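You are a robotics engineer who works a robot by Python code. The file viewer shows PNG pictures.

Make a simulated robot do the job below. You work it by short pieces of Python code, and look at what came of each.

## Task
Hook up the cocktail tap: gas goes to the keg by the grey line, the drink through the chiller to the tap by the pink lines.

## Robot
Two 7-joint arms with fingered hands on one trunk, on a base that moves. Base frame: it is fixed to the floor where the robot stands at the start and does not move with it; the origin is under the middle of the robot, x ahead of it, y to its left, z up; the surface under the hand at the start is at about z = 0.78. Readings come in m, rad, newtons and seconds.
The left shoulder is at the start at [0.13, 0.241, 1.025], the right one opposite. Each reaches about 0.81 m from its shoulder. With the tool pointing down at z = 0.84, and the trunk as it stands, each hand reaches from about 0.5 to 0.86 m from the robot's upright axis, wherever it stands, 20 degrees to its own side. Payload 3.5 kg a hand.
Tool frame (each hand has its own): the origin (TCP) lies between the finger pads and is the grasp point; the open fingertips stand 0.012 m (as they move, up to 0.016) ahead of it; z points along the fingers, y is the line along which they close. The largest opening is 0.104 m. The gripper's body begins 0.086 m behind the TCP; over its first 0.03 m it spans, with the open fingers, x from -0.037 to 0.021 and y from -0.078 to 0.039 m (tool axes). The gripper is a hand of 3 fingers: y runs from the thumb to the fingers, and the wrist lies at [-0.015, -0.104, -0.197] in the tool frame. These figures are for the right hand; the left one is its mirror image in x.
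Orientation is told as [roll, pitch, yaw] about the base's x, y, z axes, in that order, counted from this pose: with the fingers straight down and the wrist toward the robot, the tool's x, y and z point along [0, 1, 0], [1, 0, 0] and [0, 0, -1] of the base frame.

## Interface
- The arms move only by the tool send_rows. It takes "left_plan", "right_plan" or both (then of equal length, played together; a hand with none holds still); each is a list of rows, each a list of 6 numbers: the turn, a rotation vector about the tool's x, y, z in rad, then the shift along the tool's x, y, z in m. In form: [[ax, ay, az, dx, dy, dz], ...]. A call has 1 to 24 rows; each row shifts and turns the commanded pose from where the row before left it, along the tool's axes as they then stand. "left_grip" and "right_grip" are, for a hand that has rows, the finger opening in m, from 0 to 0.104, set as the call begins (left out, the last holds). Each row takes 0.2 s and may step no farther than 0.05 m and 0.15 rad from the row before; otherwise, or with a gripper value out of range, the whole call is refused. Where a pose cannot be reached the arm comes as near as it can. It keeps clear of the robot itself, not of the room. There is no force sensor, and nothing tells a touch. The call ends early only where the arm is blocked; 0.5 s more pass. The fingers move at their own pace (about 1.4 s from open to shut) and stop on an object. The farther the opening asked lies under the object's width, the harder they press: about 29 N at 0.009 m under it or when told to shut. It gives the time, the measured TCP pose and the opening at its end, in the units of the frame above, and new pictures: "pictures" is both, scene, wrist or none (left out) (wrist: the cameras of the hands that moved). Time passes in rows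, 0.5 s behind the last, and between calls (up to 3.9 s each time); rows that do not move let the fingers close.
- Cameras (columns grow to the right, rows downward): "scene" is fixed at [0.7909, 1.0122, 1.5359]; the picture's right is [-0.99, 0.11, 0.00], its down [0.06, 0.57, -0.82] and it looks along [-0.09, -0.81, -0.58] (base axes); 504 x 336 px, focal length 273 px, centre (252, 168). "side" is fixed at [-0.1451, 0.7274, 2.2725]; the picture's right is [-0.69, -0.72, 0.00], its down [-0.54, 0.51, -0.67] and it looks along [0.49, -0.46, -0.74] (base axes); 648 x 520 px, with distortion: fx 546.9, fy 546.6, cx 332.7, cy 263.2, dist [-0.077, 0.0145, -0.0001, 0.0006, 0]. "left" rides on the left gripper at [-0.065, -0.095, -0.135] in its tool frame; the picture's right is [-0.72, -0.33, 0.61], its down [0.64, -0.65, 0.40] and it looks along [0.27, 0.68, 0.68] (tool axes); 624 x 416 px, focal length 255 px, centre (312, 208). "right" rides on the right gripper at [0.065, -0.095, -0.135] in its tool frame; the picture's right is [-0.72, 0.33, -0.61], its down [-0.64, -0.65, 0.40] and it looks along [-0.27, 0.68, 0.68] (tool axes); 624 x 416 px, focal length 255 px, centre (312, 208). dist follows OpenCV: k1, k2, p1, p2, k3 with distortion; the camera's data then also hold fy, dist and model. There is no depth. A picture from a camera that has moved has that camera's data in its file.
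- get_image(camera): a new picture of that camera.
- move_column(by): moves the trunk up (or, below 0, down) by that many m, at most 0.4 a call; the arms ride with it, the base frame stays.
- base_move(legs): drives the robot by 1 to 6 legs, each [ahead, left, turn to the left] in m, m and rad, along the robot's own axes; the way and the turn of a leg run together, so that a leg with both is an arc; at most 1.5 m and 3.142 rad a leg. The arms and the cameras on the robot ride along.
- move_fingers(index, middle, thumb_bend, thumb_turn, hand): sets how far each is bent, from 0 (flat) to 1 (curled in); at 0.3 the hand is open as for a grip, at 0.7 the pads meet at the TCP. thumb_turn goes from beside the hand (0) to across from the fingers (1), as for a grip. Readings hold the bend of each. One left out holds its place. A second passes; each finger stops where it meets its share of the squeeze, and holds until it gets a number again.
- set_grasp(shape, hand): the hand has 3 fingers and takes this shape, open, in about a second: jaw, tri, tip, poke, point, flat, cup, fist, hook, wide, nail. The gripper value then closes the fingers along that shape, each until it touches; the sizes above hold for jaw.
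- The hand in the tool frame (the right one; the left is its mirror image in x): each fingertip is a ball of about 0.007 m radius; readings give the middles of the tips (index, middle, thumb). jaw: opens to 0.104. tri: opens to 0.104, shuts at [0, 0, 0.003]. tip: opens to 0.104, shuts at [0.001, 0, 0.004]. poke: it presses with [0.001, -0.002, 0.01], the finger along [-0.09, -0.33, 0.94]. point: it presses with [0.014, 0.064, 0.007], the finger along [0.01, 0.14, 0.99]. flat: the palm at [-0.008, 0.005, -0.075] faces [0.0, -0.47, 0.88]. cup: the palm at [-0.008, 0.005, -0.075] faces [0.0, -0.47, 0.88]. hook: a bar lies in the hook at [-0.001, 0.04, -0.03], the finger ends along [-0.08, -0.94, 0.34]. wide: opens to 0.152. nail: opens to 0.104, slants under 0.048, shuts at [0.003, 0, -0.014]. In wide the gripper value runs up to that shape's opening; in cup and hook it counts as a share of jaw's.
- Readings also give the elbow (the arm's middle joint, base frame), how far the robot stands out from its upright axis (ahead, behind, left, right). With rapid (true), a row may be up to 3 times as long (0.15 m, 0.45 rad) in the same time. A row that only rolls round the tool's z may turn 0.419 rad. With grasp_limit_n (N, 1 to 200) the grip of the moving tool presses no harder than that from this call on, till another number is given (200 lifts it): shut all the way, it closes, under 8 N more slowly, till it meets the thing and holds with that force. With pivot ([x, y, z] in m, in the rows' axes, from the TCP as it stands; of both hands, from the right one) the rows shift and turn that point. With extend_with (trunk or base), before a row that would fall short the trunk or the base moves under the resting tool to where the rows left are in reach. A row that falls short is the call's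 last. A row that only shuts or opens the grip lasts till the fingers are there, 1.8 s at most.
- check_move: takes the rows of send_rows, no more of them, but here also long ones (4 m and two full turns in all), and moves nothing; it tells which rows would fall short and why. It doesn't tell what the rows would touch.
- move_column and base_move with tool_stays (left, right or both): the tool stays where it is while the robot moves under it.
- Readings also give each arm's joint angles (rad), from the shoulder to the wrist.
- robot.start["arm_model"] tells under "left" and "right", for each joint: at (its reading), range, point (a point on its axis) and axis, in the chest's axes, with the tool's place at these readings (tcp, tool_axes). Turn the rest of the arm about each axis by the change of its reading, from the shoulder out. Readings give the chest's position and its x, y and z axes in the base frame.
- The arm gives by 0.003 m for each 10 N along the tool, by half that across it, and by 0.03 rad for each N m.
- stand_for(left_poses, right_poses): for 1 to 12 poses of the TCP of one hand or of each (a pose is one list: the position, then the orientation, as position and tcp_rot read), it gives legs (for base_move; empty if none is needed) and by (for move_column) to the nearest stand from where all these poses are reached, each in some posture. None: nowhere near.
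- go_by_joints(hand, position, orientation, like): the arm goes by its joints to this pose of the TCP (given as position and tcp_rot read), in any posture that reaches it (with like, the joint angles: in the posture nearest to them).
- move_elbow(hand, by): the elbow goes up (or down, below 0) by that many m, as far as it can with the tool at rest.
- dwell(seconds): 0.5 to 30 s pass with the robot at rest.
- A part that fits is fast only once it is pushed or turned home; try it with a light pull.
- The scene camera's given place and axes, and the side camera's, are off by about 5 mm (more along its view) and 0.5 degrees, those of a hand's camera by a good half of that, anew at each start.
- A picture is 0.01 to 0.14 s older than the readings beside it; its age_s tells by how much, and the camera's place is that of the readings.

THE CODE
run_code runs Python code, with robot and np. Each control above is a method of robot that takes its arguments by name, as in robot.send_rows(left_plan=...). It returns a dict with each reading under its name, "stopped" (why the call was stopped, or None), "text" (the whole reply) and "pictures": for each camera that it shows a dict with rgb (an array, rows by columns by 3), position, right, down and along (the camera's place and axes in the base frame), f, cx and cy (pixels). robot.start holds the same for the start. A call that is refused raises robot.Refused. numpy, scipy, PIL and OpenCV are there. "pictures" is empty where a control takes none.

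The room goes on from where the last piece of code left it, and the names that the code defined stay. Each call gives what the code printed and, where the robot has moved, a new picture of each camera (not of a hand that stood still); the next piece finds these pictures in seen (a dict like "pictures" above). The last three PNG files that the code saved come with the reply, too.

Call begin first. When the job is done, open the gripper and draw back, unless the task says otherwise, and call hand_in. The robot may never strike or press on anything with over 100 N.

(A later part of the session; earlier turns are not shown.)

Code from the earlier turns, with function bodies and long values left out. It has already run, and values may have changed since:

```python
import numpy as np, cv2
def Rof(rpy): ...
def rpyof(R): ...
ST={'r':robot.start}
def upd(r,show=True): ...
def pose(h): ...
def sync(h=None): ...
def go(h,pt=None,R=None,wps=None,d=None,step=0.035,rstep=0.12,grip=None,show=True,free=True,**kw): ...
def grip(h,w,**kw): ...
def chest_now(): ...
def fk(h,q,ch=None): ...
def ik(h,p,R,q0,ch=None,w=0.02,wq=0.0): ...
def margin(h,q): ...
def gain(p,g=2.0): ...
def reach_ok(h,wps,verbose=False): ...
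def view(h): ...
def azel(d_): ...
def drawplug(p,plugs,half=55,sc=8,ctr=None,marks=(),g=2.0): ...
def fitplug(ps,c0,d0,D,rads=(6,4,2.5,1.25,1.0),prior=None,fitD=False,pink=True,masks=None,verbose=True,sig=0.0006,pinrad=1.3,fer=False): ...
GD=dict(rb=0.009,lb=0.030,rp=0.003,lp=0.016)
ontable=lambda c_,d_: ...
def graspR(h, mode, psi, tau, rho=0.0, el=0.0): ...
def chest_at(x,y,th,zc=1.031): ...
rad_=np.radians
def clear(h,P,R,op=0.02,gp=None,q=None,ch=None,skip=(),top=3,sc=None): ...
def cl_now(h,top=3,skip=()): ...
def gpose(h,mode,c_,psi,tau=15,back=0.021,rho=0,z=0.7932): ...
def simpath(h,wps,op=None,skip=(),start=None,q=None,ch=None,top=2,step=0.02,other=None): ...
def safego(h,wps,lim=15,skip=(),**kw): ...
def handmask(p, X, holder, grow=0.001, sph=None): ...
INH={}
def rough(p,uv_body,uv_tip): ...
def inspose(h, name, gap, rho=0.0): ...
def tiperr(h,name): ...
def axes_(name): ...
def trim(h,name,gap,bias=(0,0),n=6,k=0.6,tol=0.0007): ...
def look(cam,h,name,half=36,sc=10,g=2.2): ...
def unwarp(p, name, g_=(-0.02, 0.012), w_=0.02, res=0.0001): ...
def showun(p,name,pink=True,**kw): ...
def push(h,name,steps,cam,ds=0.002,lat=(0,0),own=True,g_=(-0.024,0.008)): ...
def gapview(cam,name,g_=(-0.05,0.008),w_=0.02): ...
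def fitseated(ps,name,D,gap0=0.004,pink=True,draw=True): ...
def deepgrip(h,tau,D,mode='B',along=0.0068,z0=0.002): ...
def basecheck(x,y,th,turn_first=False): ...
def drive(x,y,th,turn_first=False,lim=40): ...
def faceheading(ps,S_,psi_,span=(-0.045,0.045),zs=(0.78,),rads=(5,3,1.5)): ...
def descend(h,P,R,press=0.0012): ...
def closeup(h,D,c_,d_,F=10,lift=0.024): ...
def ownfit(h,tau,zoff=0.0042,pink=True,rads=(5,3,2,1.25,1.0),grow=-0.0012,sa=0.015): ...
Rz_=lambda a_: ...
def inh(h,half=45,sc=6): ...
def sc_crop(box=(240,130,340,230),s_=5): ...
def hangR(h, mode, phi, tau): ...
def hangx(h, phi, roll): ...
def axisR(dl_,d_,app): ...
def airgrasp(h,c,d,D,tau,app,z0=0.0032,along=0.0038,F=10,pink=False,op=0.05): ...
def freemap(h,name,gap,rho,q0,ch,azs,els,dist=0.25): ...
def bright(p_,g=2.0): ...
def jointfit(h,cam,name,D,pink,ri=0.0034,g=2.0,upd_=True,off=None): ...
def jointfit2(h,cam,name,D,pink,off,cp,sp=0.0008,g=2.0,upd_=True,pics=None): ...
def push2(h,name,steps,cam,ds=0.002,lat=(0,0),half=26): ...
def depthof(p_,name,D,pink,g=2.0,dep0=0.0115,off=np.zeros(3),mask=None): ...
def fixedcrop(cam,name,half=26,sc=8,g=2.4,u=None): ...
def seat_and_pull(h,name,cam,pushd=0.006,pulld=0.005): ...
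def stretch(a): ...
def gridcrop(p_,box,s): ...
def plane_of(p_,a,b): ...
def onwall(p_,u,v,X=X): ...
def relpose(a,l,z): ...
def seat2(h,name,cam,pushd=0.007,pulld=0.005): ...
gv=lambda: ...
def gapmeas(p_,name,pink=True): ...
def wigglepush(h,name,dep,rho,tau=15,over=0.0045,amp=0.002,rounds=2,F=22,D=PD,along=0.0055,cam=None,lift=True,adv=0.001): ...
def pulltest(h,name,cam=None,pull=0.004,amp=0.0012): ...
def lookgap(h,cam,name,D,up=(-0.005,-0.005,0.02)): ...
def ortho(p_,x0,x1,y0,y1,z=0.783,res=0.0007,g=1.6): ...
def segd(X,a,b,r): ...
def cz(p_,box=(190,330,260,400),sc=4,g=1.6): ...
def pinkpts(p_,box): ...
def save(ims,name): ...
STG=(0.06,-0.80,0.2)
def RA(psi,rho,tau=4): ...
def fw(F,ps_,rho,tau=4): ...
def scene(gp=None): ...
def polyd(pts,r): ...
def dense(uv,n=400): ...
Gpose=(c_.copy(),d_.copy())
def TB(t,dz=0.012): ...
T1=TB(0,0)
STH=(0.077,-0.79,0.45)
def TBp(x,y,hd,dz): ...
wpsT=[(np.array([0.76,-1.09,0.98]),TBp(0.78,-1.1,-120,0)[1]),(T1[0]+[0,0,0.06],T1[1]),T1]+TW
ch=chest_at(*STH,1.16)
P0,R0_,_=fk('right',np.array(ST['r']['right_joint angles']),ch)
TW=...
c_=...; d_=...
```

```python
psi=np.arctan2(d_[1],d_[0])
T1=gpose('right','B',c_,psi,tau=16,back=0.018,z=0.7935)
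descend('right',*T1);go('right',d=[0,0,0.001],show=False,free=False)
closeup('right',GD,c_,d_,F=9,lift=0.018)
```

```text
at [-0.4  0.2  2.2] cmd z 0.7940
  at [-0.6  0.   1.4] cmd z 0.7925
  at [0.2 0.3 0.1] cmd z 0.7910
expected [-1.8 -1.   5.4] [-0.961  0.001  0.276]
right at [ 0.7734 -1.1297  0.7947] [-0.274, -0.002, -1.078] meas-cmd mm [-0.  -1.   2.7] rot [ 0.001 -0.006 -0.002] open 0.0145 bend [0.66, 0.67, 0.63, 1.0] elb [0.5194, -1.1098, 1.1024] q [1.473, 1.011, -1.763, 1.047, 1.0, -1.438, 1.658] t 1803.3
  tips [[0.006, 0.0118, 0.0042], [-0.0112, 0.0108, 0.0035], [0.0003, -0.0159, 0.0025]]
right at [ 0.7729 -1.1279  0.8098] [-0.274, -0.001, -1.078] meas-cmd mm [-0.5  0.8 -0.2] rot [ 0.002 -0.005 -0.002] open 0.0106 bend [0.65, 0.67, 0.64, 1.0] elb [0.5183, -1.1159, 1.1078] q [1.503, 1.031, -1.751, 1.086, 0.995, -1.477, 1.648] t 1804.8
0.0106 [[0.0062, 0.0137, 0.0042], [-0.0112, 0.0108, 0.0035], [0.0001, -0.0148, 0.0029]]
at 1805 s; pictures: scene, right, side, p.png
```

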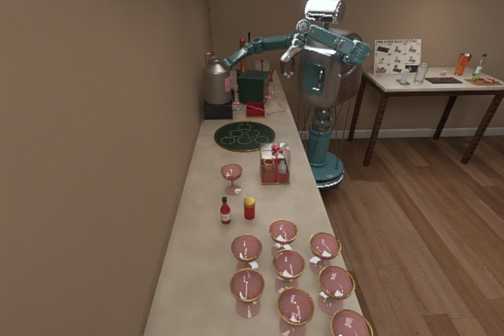

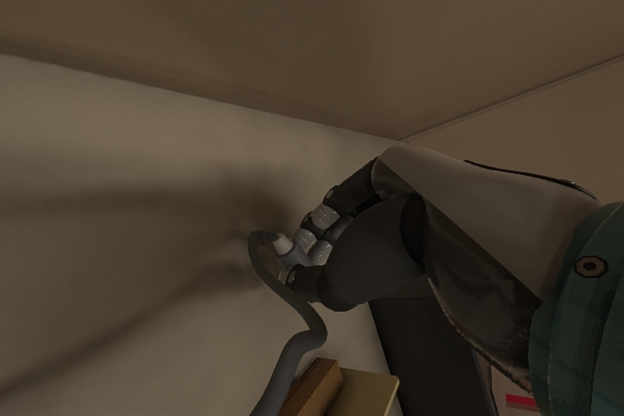

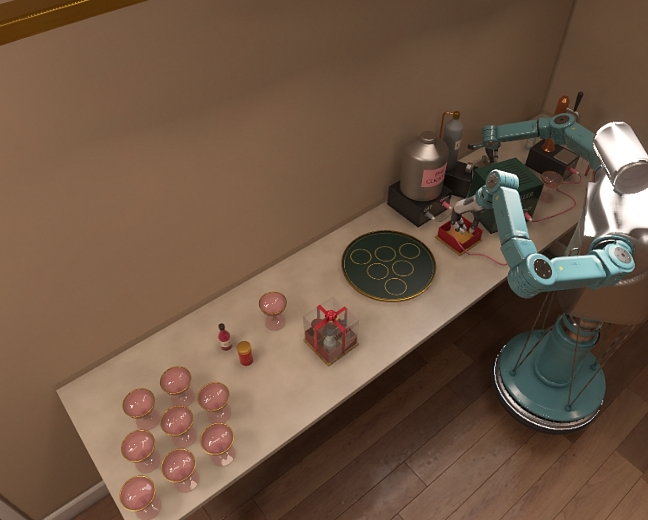

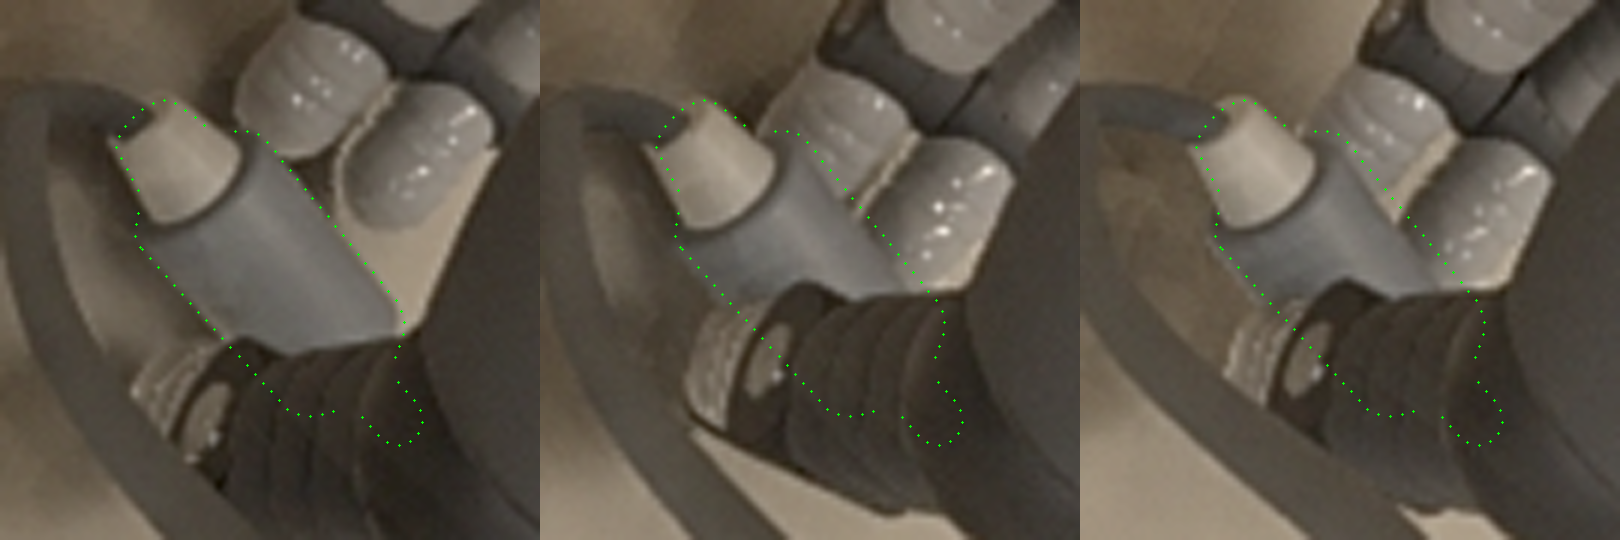

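```python
go('right',wps=TW[1:3],step=0.015,rstep=0.14,show=False);pa=view('right');print(cl_now('right') if False else '',ST['r']['right_opening'],ST['r']['right_elbow'])
go('right',wps=TW[3:6],step=0.015,rstep=0.14);pb=view('right')
go('right',TW[6][0]+[0,0,0.0005],TW[6][1],step=0.005,free=False);pc=view('right')
save([cz(p_,(170,340,210,380),3,2.4) for p_ in(pa,pb,pc)],'a.png')
```

```text
0.0113 [0.4631, -1.1932, 1.1351]
right at [ 0.7769 -1.1004  0.806 ] [-0.28, -0.006, 1.57] meas-cmd mm [-0.1 -0.4 -0.5] rot [ 0.006 -0.001 -0.001] open 0.0123 bend [0.65, 0.69, 0.64, 1.0] elb [0.4811, -1.1684, 1.1012] q [1.321, 1.243, -1.595, 0.806, 2.552, -1.063, -2.044] t 1809.8
right at [ 0.7766 -1.1011  0.7971] [-0.28, -0.001, 1.569] meas-cmd mm [-0.4 -1.1  2.1] rot [ 0.001 -0.001 -0.002] open 0.0124 bend [0.65, 0.69, 0.64, 1.0] elb [0.4798, -1.1661, 1.0961] q [1.293, 1.22, -1.588, 0.771, 2.564, -1.065, -2.066] t 1810.7
at 1811 s; pictures: scene, right, side, a.png
```

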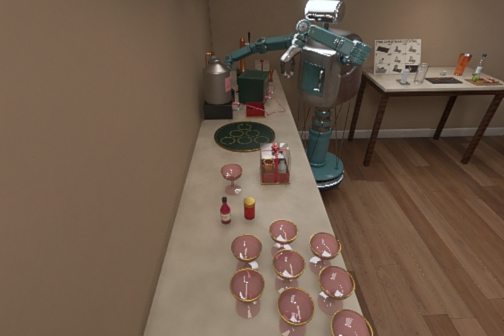

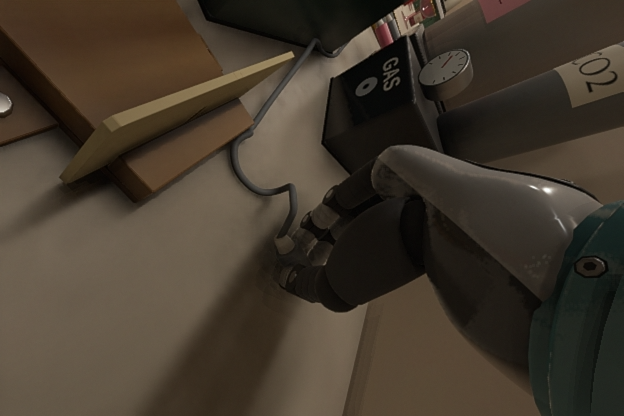

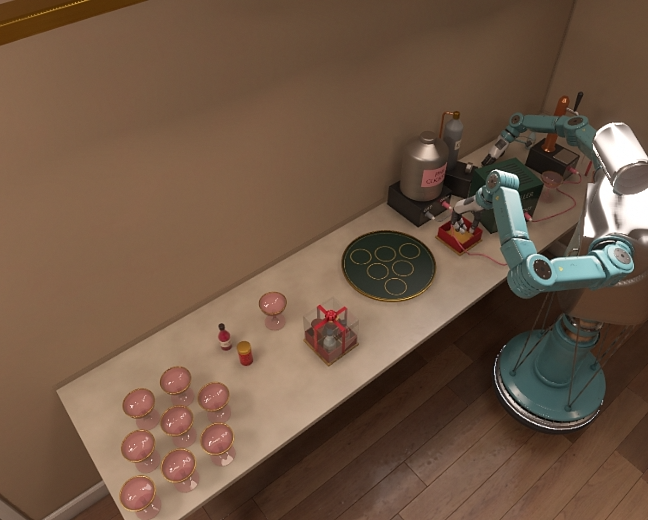

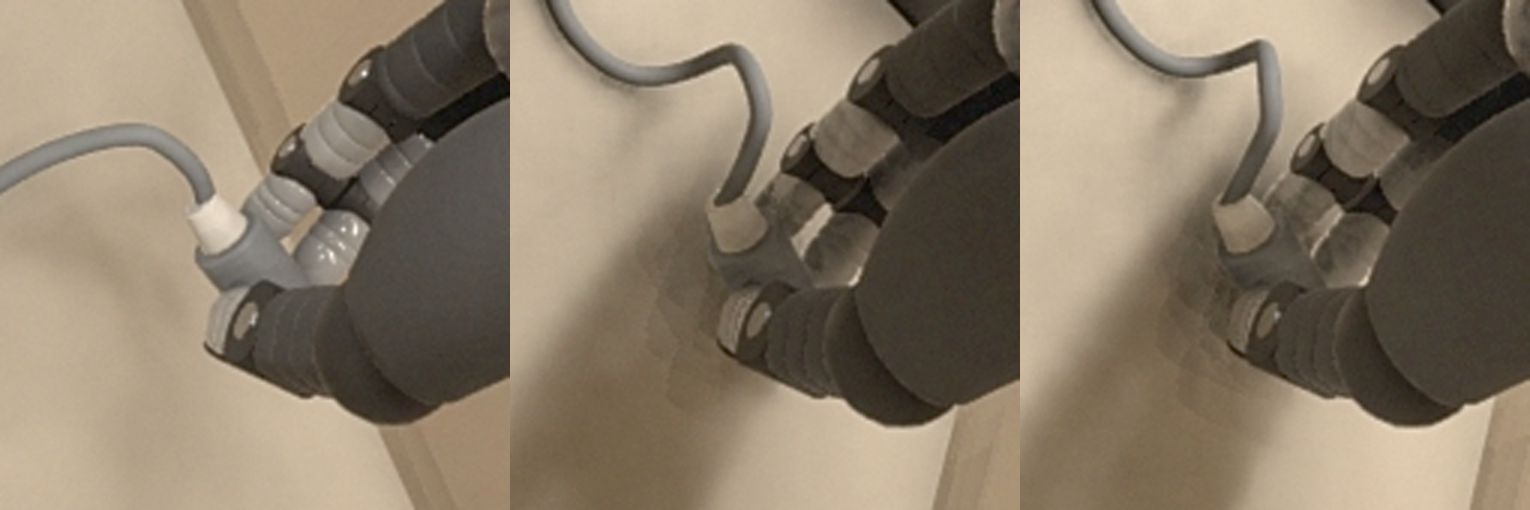

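```python
grip('right',0.027);upd(robot.dwell(seconds=1.0),False);pa=view('right')
go('right',d=[0,0,0.025],step=0.008,show=False,free=False);sync();pb=view('right')
safego('right',[(np.array([0.785,-1.10,0.87]),TW[5][1]),(np.array([0.80,-1.10,0.90]),Rof([0,0,0.8]))],lim=20,step=0.02)
pr=view('right')
save([cz(pa,(170,340,210,380),3,2.4),cz(pb,(170,340,210,380),3,2.4),ortho(pr,0.66,0.90,-1.18,-0.92,z=0.789,res=0.0004,g=2.2)],'a.png')
```

```text
right at [ 0.7768 -1.0991  0.7957] [-0.28, 0.001, 1.571] meas-cmd mm [-0.2  0.9  0.7] rot [-0.001 -0.001  0.   ] open 0.0272 bend [0.59, 0.6, 0.59, 1.0] elb [0.4813, -1.1647, 1.0975] q [1.29, 1.216, -1.588, 0.766, 2.564, -1.065, -2.07] t 1811.9
  tips [[0.006, 0.0213, 0.0044], [-0.0114, 0.0203, 0.0034], [0.0005, -0.0219, 0.0029]]
 seg 0 ikerr 0.0000 margin 0.40 q [ 1.47  1.3  -1.55  0.88  2.38 -1.16 -1.88] [(44.4, 'table', 'index'), (48.4, 'tower', 'forearm')] other 371
 seg 1 ikerr 0.0001 margin 0.49 q [ 1.59  1.37 -1.58  1.05  2.11 -0.94 -0.86] [(47.8, 'tower', 'forearm'), (65.0, 'wall', 'middle'), (81.2, 'table', 'index')] other 371
right at [ 0.8001 -1.0985  0.901 ] [0.002, 0.002, 0.801] meas-cmd mm [0.1 1.5 1. ] rot [-0.     0.003  0.001] open 0.0265 bend [0.59, 0.6, 0.6, 1.0] elb [0.4616, -1.1932, 1.1394] q [1.578, 1.375, -1.566, 1.07, 2.093, -0.941, -0.848] t 1816.7
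at 1817 s; pictures: scene, right, side, a.png
```

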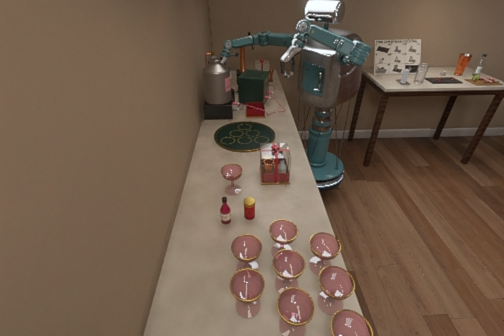

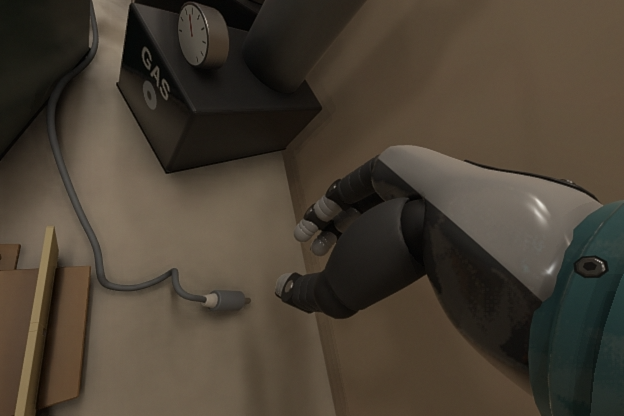

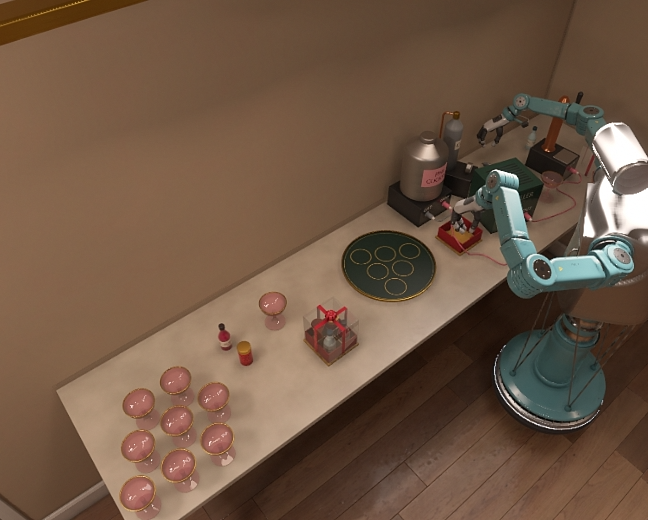

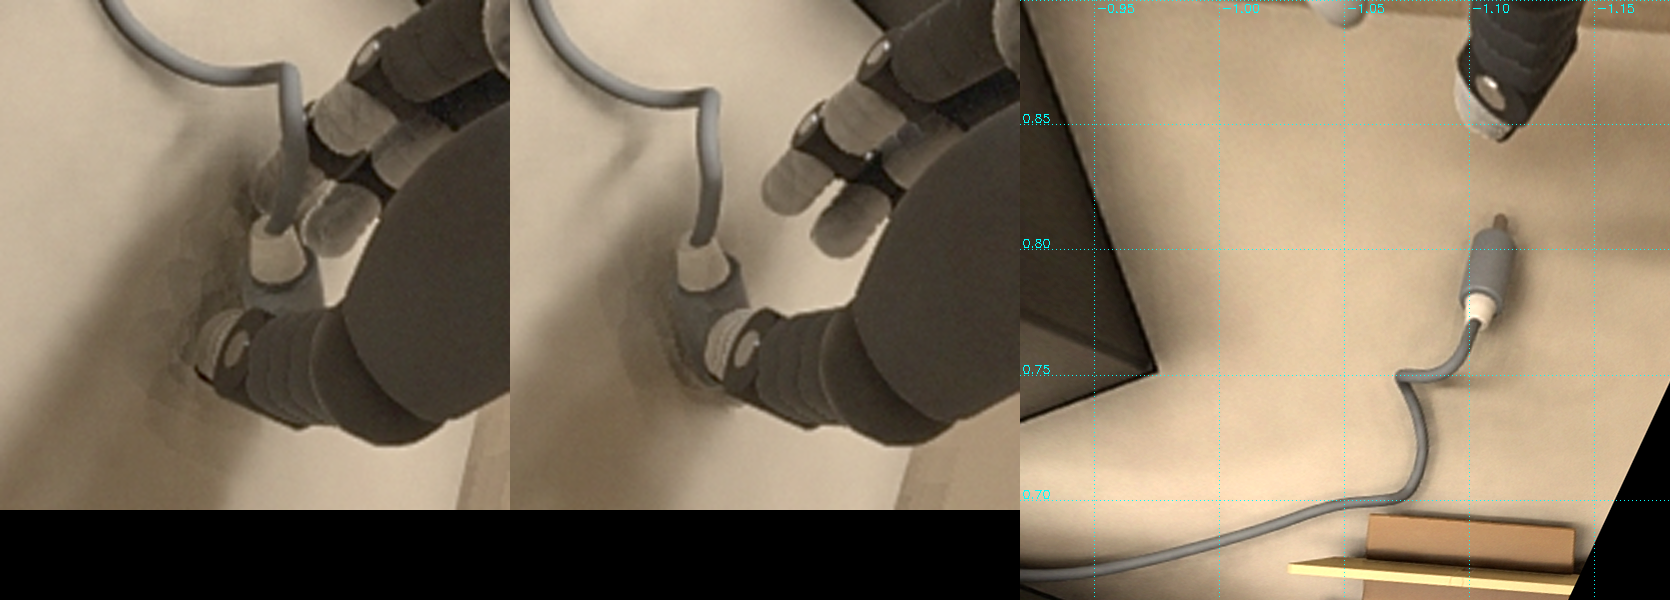

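```python
import inspect
pr=view('right');print(pr['P'],rpyof(pr['R']),pr['position'])
save([cv2.resize(gain(pr,1.6),None,fx=2.5,fy=2.5,interpolation=cv2.INTER_CUBIC)],'a.png')
save([cz(pr,(250,350,160,290),10,1.8)],'b.png')
print(GD)
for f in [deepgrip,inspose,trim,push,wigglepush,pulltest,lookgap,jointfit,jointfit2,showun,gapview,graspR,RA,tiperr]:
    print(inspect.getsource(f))
```

```text
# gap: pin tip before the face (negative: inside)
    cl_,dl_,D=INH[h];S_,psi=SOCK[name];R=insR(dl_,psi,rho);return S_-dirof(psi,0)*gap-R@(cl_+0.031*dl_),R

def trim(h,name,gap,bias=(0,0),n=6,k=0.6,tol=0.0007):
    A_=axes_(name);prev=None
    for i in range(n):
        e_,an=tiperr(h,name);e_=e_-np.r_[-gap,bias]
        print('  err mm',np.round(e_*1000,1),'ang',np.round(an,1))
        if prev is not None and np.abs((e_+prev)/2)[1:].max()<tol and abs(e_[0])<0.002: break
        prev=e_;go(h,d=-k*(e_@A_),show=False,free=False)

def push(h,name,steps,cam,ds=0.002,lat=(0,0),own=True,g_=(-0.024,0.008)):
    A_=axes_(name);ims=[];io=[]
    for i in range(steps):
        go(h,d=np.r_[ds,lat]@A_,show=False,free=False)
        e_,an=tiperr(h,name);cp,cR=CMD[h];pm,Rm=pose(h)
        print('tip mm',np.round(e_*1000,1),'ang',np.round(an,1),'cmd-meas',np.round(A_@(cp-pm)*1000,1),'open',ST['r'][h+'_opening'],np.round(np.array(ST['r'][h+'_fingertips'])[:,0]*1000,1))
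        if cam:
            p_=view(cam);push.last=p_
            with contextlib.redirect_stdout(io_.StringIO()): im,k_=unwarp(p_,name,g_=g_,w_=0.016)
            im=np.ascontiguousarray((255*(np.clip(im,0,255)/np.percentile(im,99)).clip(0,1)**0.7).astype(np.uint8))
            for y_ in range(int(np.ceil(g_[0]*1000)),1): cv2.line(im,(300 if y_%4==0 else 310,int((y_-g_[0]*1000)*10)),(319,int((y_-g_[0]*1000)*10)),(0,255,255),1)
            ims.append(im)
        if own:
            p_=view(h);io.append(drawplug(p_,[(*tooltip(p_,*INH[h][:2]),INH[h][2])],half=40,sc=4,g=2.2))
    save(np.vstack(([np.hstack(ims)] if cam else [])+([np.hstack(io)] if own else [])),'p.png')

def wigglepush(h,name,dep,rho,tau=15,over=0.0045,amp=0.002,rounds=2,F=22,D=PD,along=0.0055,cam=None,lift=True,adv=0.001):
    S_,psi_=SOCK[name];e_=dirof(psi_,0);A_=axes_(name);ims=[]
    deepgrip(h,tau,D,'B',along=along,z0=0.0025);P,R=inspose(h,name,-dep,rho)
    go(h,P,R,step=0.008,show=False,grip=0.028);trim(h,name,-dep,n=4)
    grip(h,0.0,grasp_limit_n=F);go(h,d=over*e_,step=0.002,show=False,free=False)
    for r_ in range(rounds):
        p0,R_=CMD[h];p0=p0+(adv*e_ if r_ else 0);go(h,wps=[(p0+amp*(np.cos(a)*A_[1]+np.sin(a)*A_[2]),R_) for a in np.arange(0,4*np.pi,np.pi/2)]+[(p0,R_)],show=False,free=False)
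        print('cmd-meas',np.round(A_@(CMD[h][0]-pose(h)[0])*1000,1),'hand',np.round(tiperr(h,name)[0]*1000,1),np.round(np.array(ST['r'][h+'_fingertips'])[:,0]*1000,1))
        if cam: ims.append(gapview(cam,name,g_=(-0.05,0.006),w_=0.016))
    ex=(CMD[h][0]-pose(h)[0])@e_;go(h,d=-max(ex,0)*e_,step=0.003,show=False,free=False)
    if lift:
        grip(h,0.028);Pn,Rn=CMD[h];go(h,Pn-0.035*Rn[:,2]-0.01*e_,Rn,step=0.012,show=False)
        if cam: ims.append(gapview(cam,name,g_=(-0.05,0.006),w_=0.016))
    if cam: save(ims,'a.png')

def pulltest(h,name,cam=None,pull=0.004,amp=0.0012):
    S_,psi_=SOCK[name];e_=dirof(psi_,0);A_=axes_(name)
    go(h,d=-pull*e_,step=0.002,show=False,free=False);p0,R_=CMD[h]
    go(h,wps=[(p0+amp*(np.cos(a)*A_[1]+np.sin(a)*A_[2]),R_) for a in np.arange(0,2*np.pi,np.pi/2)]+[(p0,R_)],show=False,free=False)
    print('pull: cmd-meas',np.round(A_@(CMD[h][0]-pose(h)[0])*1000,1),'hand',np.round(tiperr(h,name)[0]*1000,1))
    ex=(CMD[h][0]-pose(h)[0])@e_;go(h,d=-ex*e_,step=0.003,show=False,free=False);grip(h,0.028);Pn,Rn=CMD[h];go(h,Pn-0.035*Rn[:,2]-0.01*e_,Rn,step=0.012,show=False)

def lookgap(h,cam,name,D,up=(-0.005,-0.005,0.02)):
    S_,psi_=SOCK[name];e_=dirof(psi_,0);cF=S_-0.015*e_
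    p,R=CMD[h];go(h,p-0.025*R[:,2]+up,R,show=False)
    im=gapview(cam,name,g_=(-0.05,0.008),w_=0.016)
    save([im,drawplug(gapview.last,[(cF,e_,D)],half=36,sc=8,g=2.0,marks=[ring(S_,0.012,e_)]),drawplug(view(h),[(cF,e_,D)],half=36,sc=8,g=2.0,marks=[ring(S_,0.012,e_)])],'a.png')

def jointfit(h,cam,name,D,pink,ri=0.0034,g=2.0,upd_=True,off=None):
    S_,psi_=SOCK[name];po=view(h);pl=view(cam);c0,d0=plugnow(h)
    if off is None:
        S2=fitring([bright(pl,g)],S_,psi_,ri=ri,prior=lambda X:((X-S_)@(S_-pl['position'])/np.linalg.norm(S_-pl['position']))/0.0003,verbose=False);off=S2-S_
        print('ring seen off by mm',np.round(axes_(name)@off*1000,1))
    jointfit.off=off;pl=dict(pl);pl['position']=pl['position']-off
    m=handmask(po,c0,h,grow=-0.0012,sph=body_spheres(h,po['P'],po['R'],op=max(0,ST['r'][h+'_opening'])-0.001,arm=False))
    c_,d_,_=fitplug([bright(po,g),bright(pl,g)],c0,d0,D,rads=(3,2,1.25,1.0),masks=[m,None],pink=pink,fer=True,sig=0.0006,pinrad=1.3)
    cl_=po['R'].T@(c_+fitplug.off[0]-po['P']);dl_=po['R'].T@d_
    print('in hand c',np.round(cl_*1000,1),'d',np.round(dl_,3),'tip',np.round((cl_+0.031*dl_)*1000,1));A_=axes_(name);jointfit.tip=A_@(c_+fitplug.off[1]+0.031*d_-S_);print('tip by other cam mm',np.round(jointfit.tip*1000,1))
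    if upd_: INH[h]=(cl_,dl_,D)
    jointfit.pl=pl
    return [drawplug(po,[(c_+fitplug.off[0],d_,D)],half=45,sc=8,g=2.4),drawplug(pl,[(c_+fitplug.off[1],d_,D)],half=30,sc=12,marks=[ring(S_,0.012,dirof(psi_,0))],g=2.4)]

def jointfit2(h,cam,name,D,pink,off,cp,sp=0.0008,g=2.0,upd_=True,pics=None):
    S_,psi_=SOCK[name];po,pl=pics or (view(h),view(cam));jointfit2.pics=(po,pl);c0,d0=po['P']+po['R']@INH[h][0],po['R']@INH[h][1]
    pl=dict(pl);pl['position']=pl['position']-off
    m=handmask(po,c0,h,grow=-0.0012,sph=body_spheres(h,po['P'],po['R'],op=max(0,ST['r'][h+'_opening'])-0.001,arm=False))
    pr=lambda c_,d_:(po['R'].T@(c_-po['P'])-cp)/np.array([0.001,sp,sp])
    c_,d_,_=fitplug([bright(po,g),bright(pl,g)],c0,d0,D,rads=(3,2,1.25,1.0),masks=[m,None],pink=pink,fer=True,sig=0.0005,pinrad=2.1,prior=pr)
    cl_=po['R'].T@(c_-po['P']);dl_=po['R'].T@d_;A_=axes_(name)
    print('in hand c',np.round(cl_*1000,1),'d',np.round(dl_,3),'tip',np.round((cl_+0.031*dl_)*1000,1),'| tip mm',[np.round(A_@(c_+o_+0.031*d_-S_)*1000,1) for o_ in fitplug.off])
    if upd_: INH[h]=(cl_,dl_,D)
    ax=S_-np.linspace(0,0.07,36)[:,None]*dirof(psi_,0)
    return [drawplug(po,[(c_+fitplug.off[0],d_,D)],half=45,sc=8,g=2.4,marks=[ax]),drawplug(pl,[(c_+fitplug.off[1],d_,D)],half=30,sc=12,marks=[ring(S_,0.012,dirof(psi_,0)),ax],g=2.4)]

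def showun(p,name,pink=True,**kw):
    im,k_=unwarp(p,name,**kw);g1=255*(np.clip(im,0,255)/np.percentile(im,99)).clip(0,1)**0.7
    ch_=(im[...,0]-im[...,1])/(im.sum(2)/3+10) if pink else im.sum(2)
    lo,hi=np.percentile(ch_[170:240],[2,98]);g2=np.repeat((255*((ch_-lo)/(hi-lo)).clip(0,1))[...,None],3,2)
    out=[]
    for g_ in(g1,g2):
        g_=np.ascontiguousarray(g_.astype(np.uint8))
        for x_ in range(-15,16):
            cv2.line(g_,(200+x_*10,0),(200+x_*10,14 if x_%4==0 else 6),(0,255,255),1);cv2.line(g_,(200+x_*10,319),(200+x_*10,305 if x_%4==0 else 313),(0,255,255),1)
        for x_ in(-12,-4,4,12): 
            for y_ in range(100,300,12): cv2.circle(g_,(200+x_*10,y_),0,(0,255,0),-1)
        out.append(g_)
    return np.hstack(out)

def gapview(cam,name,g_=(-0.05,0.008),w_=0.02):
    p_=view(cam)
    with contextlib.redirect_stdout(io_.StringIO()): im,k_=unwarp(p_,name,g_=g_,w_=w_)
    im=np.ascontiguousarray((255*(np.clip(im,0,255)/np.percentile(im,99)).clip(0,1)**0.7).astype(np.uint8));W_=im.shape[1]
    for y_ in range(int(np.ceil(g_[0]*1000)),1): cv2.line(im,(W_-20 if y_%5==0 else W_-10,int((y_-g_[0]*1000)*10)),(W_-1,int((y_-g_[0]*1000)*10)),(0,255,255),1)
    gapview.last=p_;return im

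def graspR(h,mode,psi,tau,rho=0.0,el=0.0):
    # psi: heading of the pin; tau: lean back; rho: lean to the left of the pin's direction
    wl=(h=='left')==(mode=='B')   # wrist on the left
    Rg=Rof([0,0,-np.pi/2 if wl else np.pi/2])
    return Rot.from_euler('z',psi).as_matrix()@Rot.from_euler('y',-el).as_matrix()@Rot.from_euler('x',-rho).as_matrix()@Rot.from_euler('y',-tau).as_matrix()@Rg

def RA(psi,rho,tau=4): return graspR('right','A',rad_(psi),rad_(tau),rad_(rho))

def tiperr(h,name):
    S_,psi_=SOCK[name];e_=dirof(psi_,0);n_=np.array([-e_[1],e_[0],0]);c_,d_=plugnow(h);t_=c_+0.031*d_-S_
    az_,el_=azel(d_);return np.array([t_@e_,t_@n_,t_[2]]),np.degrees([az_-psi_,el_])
at 1817 s; pictures: a.png, b.png
```

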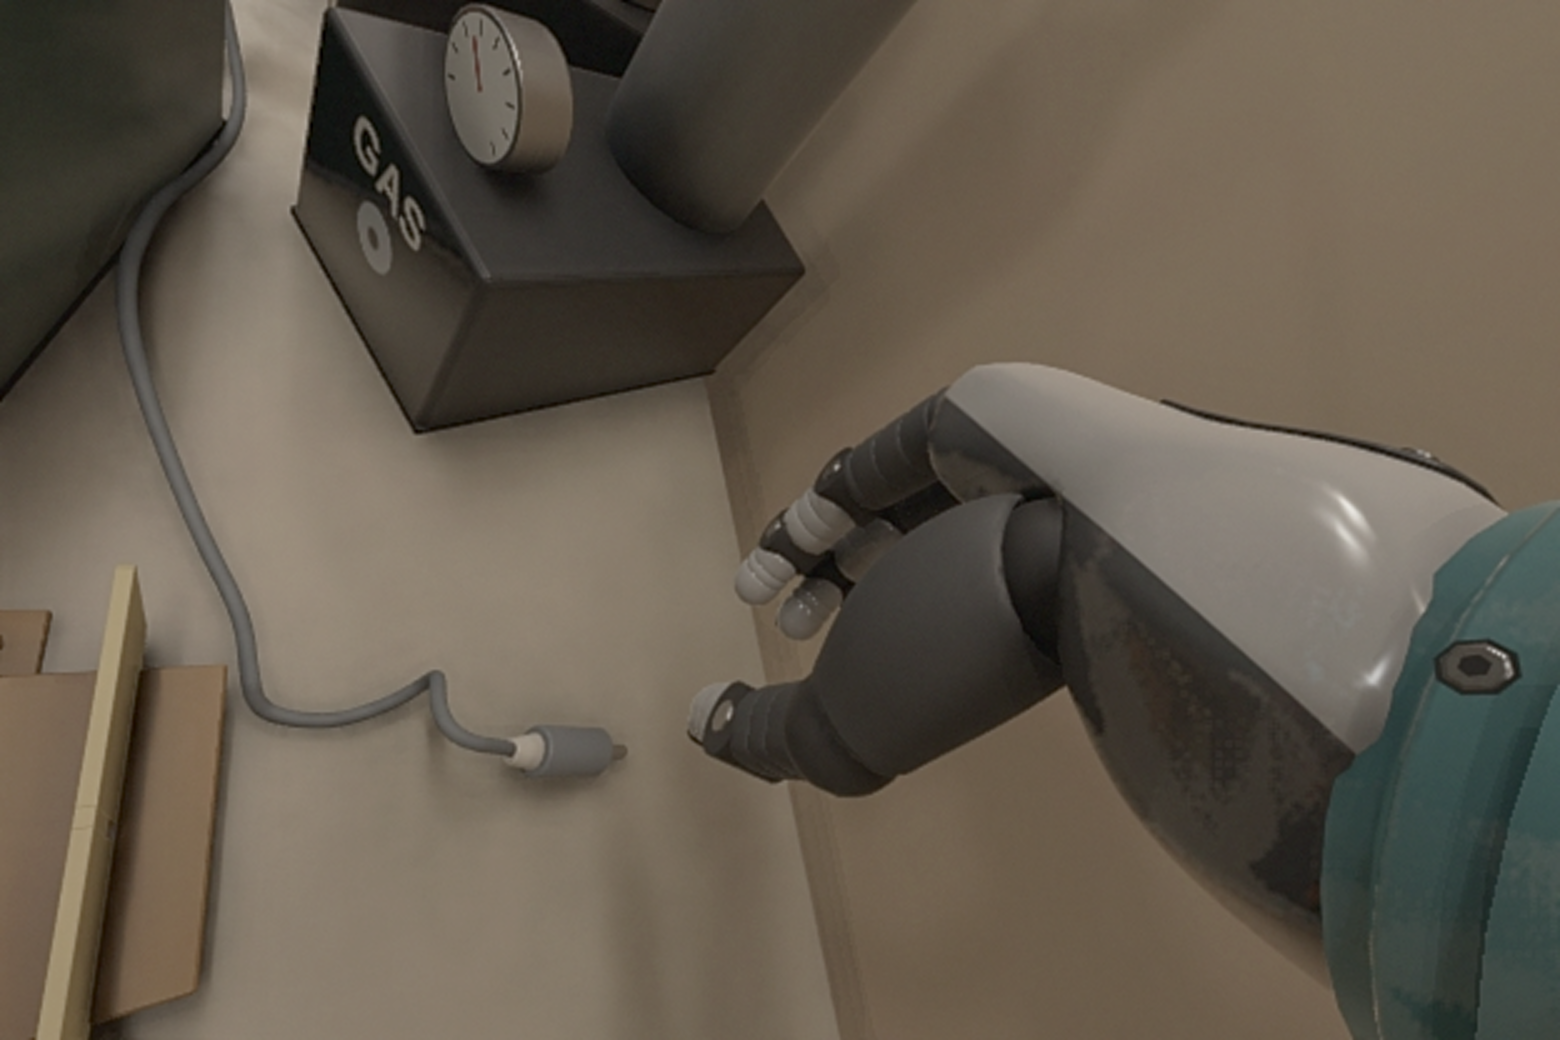

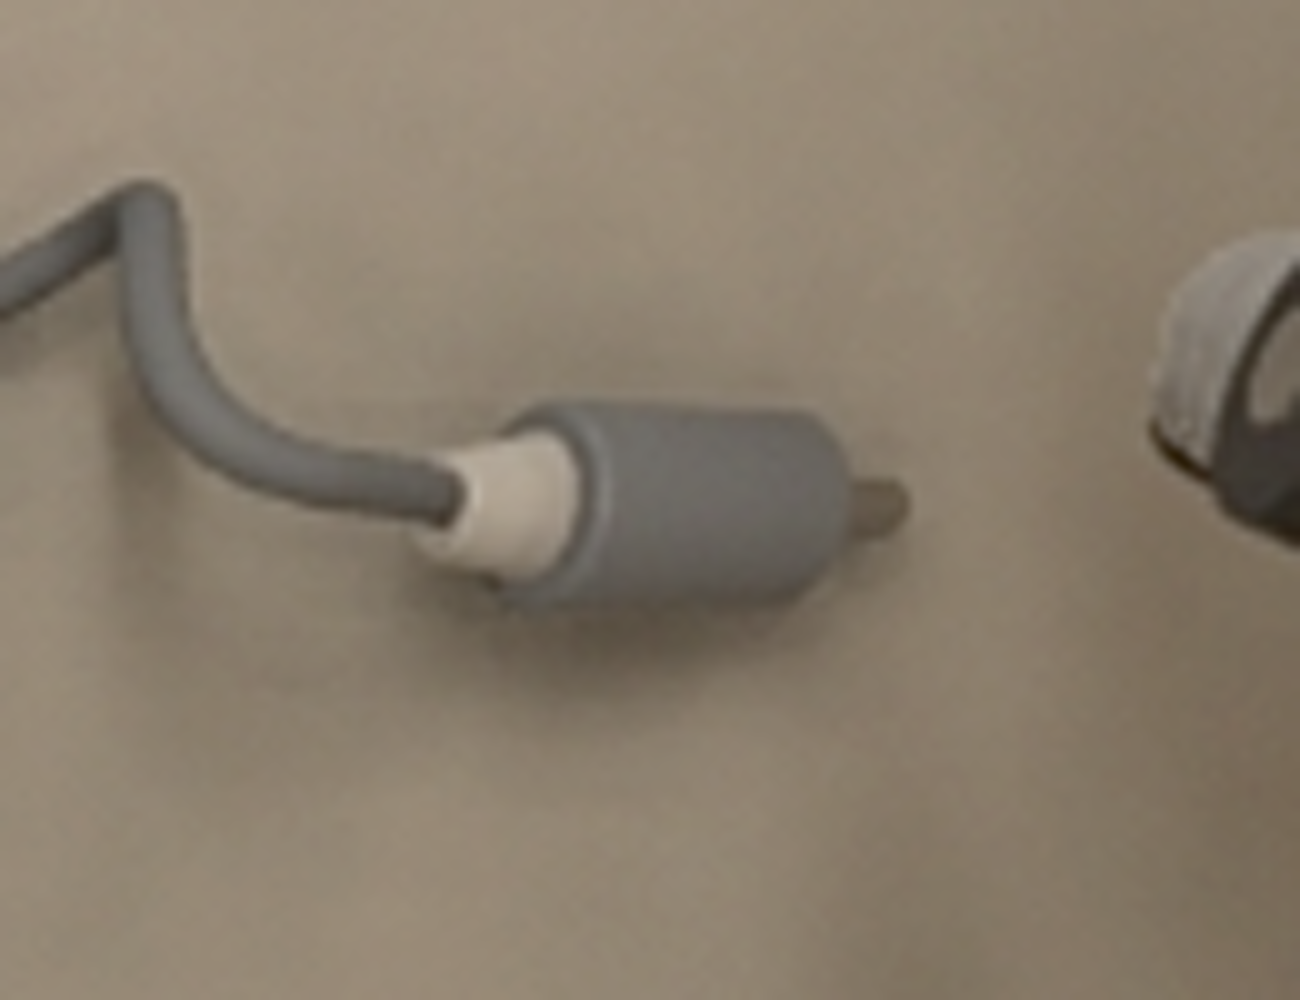

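```python
c0,d0=rough(pr,(228,300),(250,300));print(c0,d0)
c1,d1,_=fitplug([bright(pr,2.0)],c0,d0,GD,rads=(5,3,2,1.25,1.0),pink=False,fer=True,prior=lambda c_,d_:np.r_[(min(c_[2]-0.009*np.hypot(*d_[:2])-0.015*abs(d_[2]),c_[2]+0.031*d_[2]-0.003)-0.780)/0.0005])
im1=drawplug(pr,[(c1,d1,GD)],half=40,sc=8)
P,R=gpose('right','A',c1,azel(d1)[0],tau=3,back=0.0145,z=0.7925);print(P,rpyof(R),ST['r']['right_joints'] if 'right_joints' in ST['r'] else ST['r'].keys())
simpath('right',[(P+[0,0,0.10],R),(P+[0,0,0.05],R),(P,R)])
save([im1],'a.png')
```

```text
[ 0.7923 -1.1073  0.789 ] [ 0.9739 -0.2268  0.    ]
plug c [ 0.7881 -1.1076  0.7953] az/el deg [ -9.4 -23.7] n [(39, 8)] med px 0.18  
[ 0.7886 -1.1077  0.7925] [ 0.0524  0.     -1.7356] dict_keys(['stopped', 'text', 'time', 'left_position', 'left_tcp_rot', 'left_opening', 'left_shape', 'left_bend', 'left_fingertips', 'left_joint angles', 'left_elbow', 'right_position', 'right_tcp_rot', 'right_opening', 'right_shape', 'right_bend', 'right_fingertips', 'right_joint angles', 'right_elbow', "right joints allow a turn about the tool's z of", 'trunk travel left (down, up)', 'robot x, y, heading', 'stands out', 'chest position', 'chest axes', 'pictures'])
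 seg 0 ikerr 0.0002 margin 0.20 q [ 1.58  1.01 -1.53  1.07  1.01 -1.81  2.22] [(31.6, 'wall', 'camera'), (46.8, 'tower', 'forearm'), (57.4, 'bottle', 'camera')] other 371
 seg 1 ikerr 0.0000 margin 0.24 q [ 1.49  0.97 -1.55  0.99  1.02 -1.7   2.26] [(31.6, 'wall', 'camera'), (50.9, 'table', 'middle'), (63.6, 'bottle', 'wrist')] other 371
 seg 2 ikerr 0.0000 margin 0.35 q [ 1.39  0.9  -1.56  0.87  1.02 -1.58  2.27] [(0.9, 'table', 'middle'), (31.6, 'wall', 'camera')] other 371
at 1817 s; pictures: a.png
```

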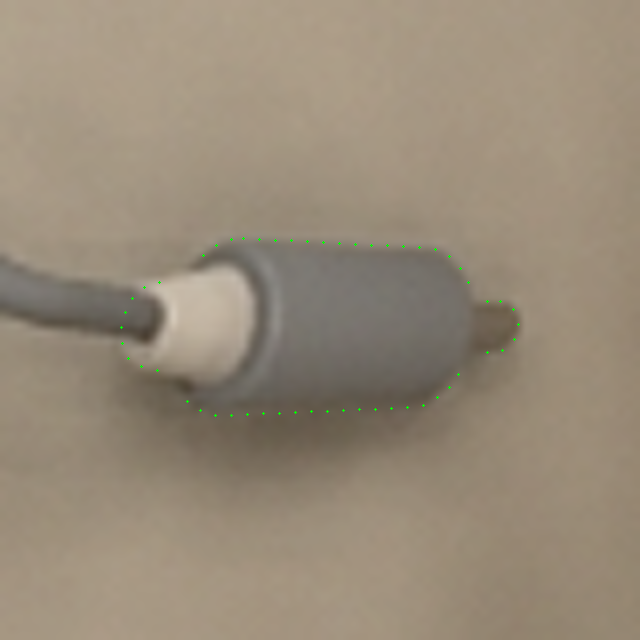

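```python
print(STG)
INH_save=dict(INH)
qn=np.array(ST['r']['right_joint angles'])
for st in [None,STG]:
    ch=chest_now() if st is None else chest_at(*st)
    print('stand',st)
    for tau in (4,10,15,21):
        deepgrip('right',tau,GD,'A',along=0.0005,z0=0.003)
        for rho in (-40,-50,-60):
            out=[]
            for gap in (0.014,0.005,-0.016):
                P,R=inspose('right','GAS',gap,rho)
                q,e_,_=ik('right',P,R,np.array([1.39,0.9,-1.56,0.87,1.02,-1.58,2.27]),ch,w=0.01,wq=0.05)
                for _ in range(3): q,e_,_=ik('right',P,R,q,ch,w=0.01,wq=0.05)
                out.append((round(e_,4),round(margin('right',q).min(),2),clear('right',P,R,0.018,q=q,ch=ch,top=2)))
            print(tau,rho,out[0],out[1][2][:1],out[2][2][:1])
INH.update(INH_save)
```

```text
(0.06, -0.8, 0.2)
stand None
4 -40 (np.float64(0.0), np.float64(0.72), [(8.0, 'chiller', 'flange'), (28.9, 'gasstand', 'index')]) [(14.6, 'chiller', 'flange')] [(-1.1, 'gasstand', 'index')]
4 -50 (np.float64(0.0), np.float64(0.81), [(16.7, 'chiller', 'thumb'), (24.4, 'rack', 'middle')]) [(20.0, 'gasstand', 'index')] [(-1.0, 'gasstand', 'index')]
4 -60 (np.float64(0.0), np.float64(0.84), [(12.7, 'rack', 'middle'), (18.2, 'chiller', 'thumb')]) [(17.2, 'rack', 'middle')] [(-1.0, 'gasstand', 'index')]
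10 -40 (np.float64(0.0), np.float64(0.77), [(-4.9, 'chiller', 'flange'), (29.8, 'table', 'middle')]) [(1.9, 'chiller', 'flange')] [(1.9, 'gasstand', 'index')]
10 -50 (np.float64(0.0), np.float64(0.87), [(10.5, 'chiller', 'flange'), (22.3, 'rack', 'middle')]) [(17.3, 'chiller', 'flange')] [(1.9, 'gasstand', 'index')]
10 -60 (np.float64(0.0), np.float64(0.98), [(10.6, 'rack', 'middle'), (18.2, 'chiller', 'thumb')]) [(13.4, 'rack', 'middle')] [(1.9, 'gasstand', 'index')]
15 -40 (np.float64(0.0), np.float64(0.68), [(-15.1, 'chiller', 'flange'), (28.9, 'table', 'middle')]) [(-8.4, 'chiller', 'flange')] [(2.1, 'gasstand', 'index')]
15 -50 (np.float64(0.0), np.float64(0.79), [(-0.2, 'chiller', 'flange'), (20.6, 'rack', 'middle')]) [(6.6, 'chiller', 'flange')] [(2.1, 'gasstand', 'index')]
15 -60 (np.float64(0.0), np.float64(0.9), [(9.1, 'rack', 'middle'), (13.9, 'chiller', 'flange')]) [(12.0, 'rack', 'middle')] [(2.1, 'gasstand', 'index')]
21 -40 (np.float64(0.0), np.float64(0.53), [(-22.7, 'chiller', 'flange'), (27.7, 'table', 'middle')]) [(-20.8, 'chiller', 'flange')] [(-5.9, 'chiller', 'flange')]
21 -50 (np.float64(0.0), np.float64(0.71), [(-13.3, 'chiller', 'flange'), (18.9, 'rack', 'middle')]) [(-7.7, 'chiller', 'flange')] [(2.2, 'gasstand', 'index')]
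21 -60 (np.float64(0.0), np.float64(0.81), [(0.4, 'chiller', 'flange'), (7.7, 'rack', 'middle')]) [(7.2, 'chiller', 'flange')] [(2.2, 'gasstand', 'index')]
stand (0.06, -0.8, 0.2)
4 -40 (np.float64(0.0), np.float64(0.31), [(8.0, 'chiller', 'flange'), (28.9, 'gasstand', 'index')]) [(14.6, 'chiller', 'flange')] [(-1.1, 'gasstand', 'index')]
4 -50 (np.float64(0.0), np.float64(0.38), [(16.7, 'chiller', 'thumb'), (24.4, 'rack', 'middle')]) [(20.0, 'gasstand', 'index')] [(-1.0, 'gasstand', 'index')]
4 -60 (np.float64(0.0), np.float64(0.43), [(12.7, 'rack', 'middle'), (18.2, 'chiller', 'thumb')]) [(17.2, 'rack', 'middle')] [(-1.0, 'gasstand', 'index')]
10 -40 (np.float64(0.0), np.float64(0.39), [(-4.9, 'chiller', 'flange'), (29.8, 'table', 'middle')]) [(1.9, 'chiller', 'flange')] [(1.9, 'gasstand', 'index')]
10 -50 (np.float64(0.0), np.float64(0.47), [(10.5, 'chiller', 'flange'), (22.3, 'rack', 'middle')]) [(17.3, 'chiller', 'flange')] [(1.9, 'gasstand', 'index')]
10 -60 (np.float64(0.0), np.float64(0.53), [(10.6, 'rack', 'middle'), (18.2, 'chiller', 'thumb')]) [(13.4, 'rack', 'middle')] [(1.9, 'gasstand', 'index')]
15 -40 (np.float64(0.0), np.float64(0.44), [(-15.1, 'chiller', 'flange'), (28.9, 'table', 'middle')]) [(-8.4, 'chiller', 'flange')] [(2.1, 'gasstand', 'index')]
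15 -50 (np.float64(0.0), np.float64(0.54), [(-0.2, 'chiller', 'flange'), (20.6, 'rack', 'middle')]) [(6.6, 'chiller', 'flange')] [(2.1, 'gasstand', 'index')]
15 -60 (np.float64(0.0), np.float64(0.62), [(9.1, 'rack', 'middle'), (13.9, 'chiller', 'flange')]) [(12.0, 'rack', 'middle')] [(2.1, 'gasstand', 'index')]
21 -40 (np.float64(0.0), np.float64(0.51), [(-22.7, 'chiller', 'flange'), (27.7, 'table', 'middle')]) [(-20.8, 'chiller', 'flange')] [(-5.9, 'chiller', 'flange')]
21 -50 (np.float64(0.0), np.float64(0.63), [(-13.3, 'chiller', 'flange'), (18.9, 'rack', 'middle')]) [(-7.7, 'chiller', 'flange')] [(2.2, 'gasstand', 'index')]
21 -60 (np.float64(0.0), np.float64(0.73), [(0.4, 'chiller', 'flange'), (7.7, 'rack', 'middle')]) [(7.2, 'chiller', 'flange')] [(2.2, 'gasstand', 'index')]
at 1817 s; pictures: none, as the robot has not moved
```

```python
P,R=gpose('right','A',c1,azel(d1)[0],tau=3,back=0.0145,z=0.7925)
ok=safego('right',[(P+[0,0,0.105],R),(P+[0,0,0.06],R)],lim=20,grip=0.030)
p2=view('right')
tipprior=lambda c_,d_:np.r_[(min(c_[2]-0.009*np.hypot(*d_[:2])-0.015*abs(d_[2]),c_[2]+0.031*d_[2]-0.003*np.hypot(*d_[:2]))-0.780)/0.0005]
c2,d2,_=fitplug([bright(pr,2.0),bright(p2,2.0)],c1,d1,GD,rads=(5,3,2,1.25,1.0),pink=False,fer=True,prior=tipprior)
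save([drawplug(pr,[(c2+fitplug.off[0],d2,GD)],half=40,sc=8),drawplug(p2,[(c2+fitplug.off[1],d2,GD)],half=40,sc=8)],'a.png')
```

```text
seg 0 ikerr 0.0002 margin 0.19 q [ 1.59  1.02 -1.53  1.07  1.   -1.82  2.22] [(31.6, 'wall', 'camera'), (46.7, 'tower', 'forearm'), (57.4, 'bottle', 'camera')] other 371
 seg 1 ikerr 0.0000 margin 0.22 q [ 1.51  0.98 -1.55  1.01  1.01 -1.72  2.25] [(31.6, 'wall', 'camera'), (60.9, 'table', 'middle'), (63.6, 'bottle', 'wrist')] other 371
right at [ 0.7887 -1.1051  0.8541] [0.052, 0.004, -1.733] meas-cmd mm [0.1 2.6 1.6] rot [ 0.004 -0.     0.003] open 0.029 bend [0.59, 0.58, 0.59, 1.0] elb [0.5283, -1.0998, 1.1187] q [1.564, 0.981, -1.656, 1.025, 1.079, -1.695, 2.278] t 1822.5
plug c [ 0.7893 -1.1071  0.7944] az/el deg [ -9.4 -23.4] n [(38, 8), (30, 3)] med px 0.19  [[-0.7, -0.5, -0.3], [0.7, 0.5, -0.6]]
at 1823 s; pictures: scene, right, side, a.png
```

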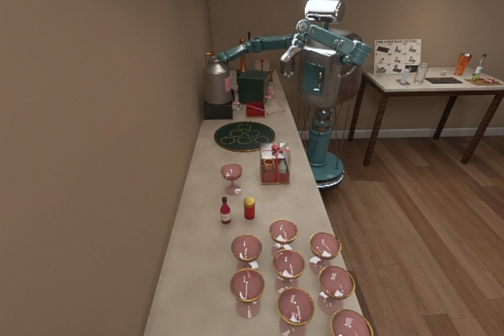

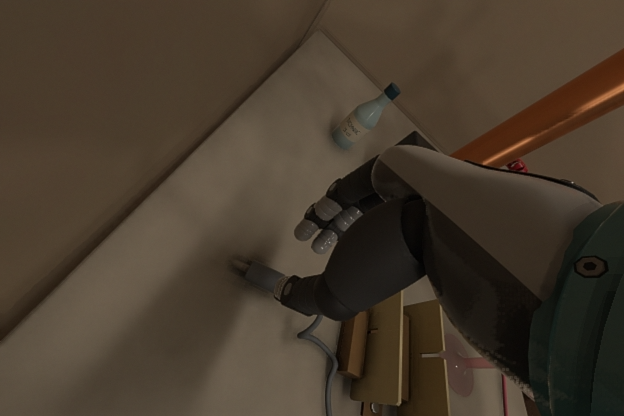

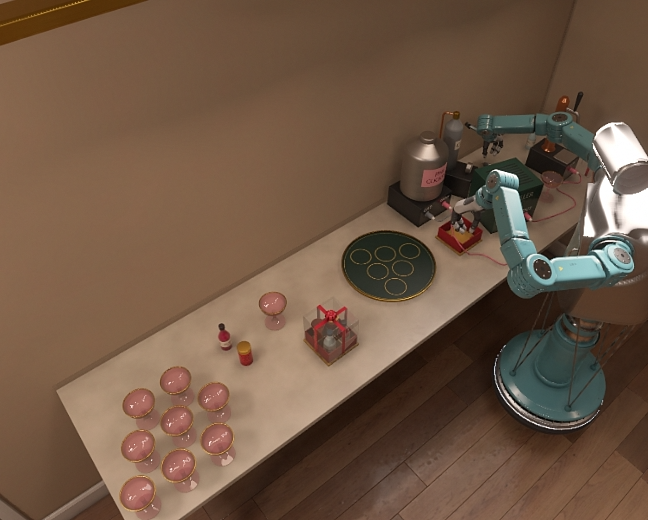

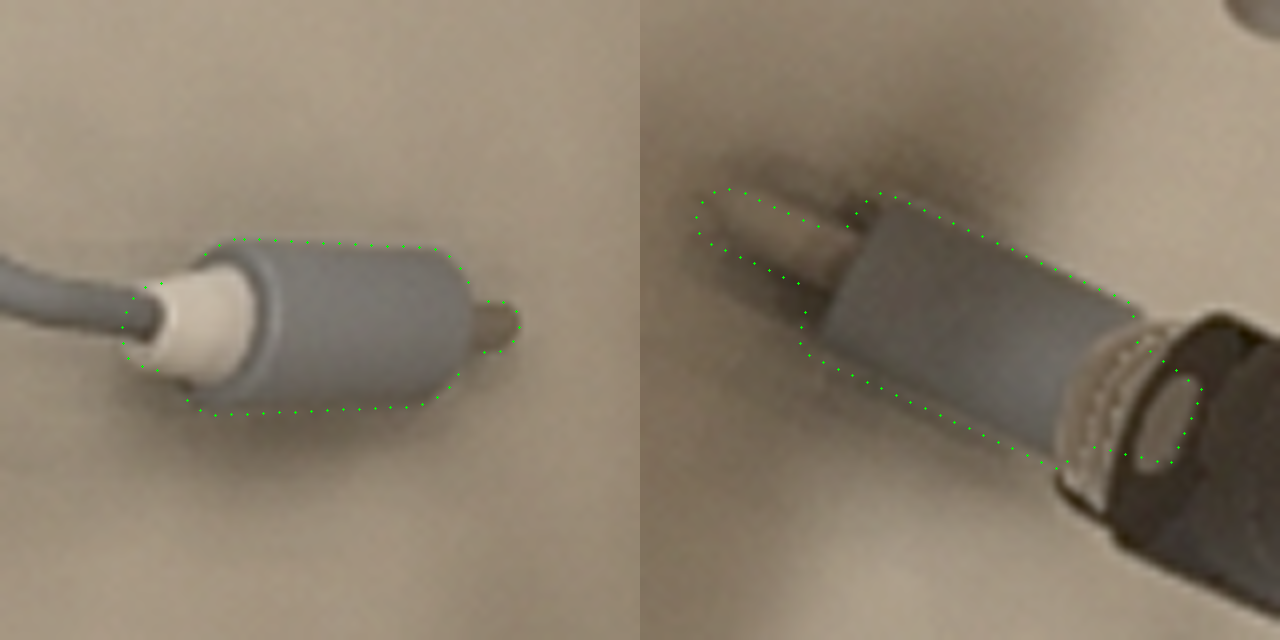

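```python
P,R=gpose('right','A',c2,azel(d2)[0],tau=3,back=0.016,z=0.7975)
go('right',P+[0,0,0.025],R,step=0.012,show=False);go('right',P+[0,0,0.012],R,step=0.006,show=False,free=False)
for k in range(3):
    e_=pose('right')[0]-P;go('right',d=np.r_[-0.6*e_[:2],-0.003],show=False,free=False)
for k in range(3):
    e_=pose('right')[0]-P;go('right',d=-0.6*e_,show=False,free=False);print(np.round((pose('right')[0]-P)*1000,1))
p3=view('right')
save([drawplug(p3,[(c2,d2,GD)],half=45,sc=8,g=2.4)],'a.png')
```

```text
[0.2 1.5 0.7]
[-0.4 -2.1  0.9]
[-0.5 -1.  -0.7]
at 1828 s; pictures: scene, right, side, a.png
```

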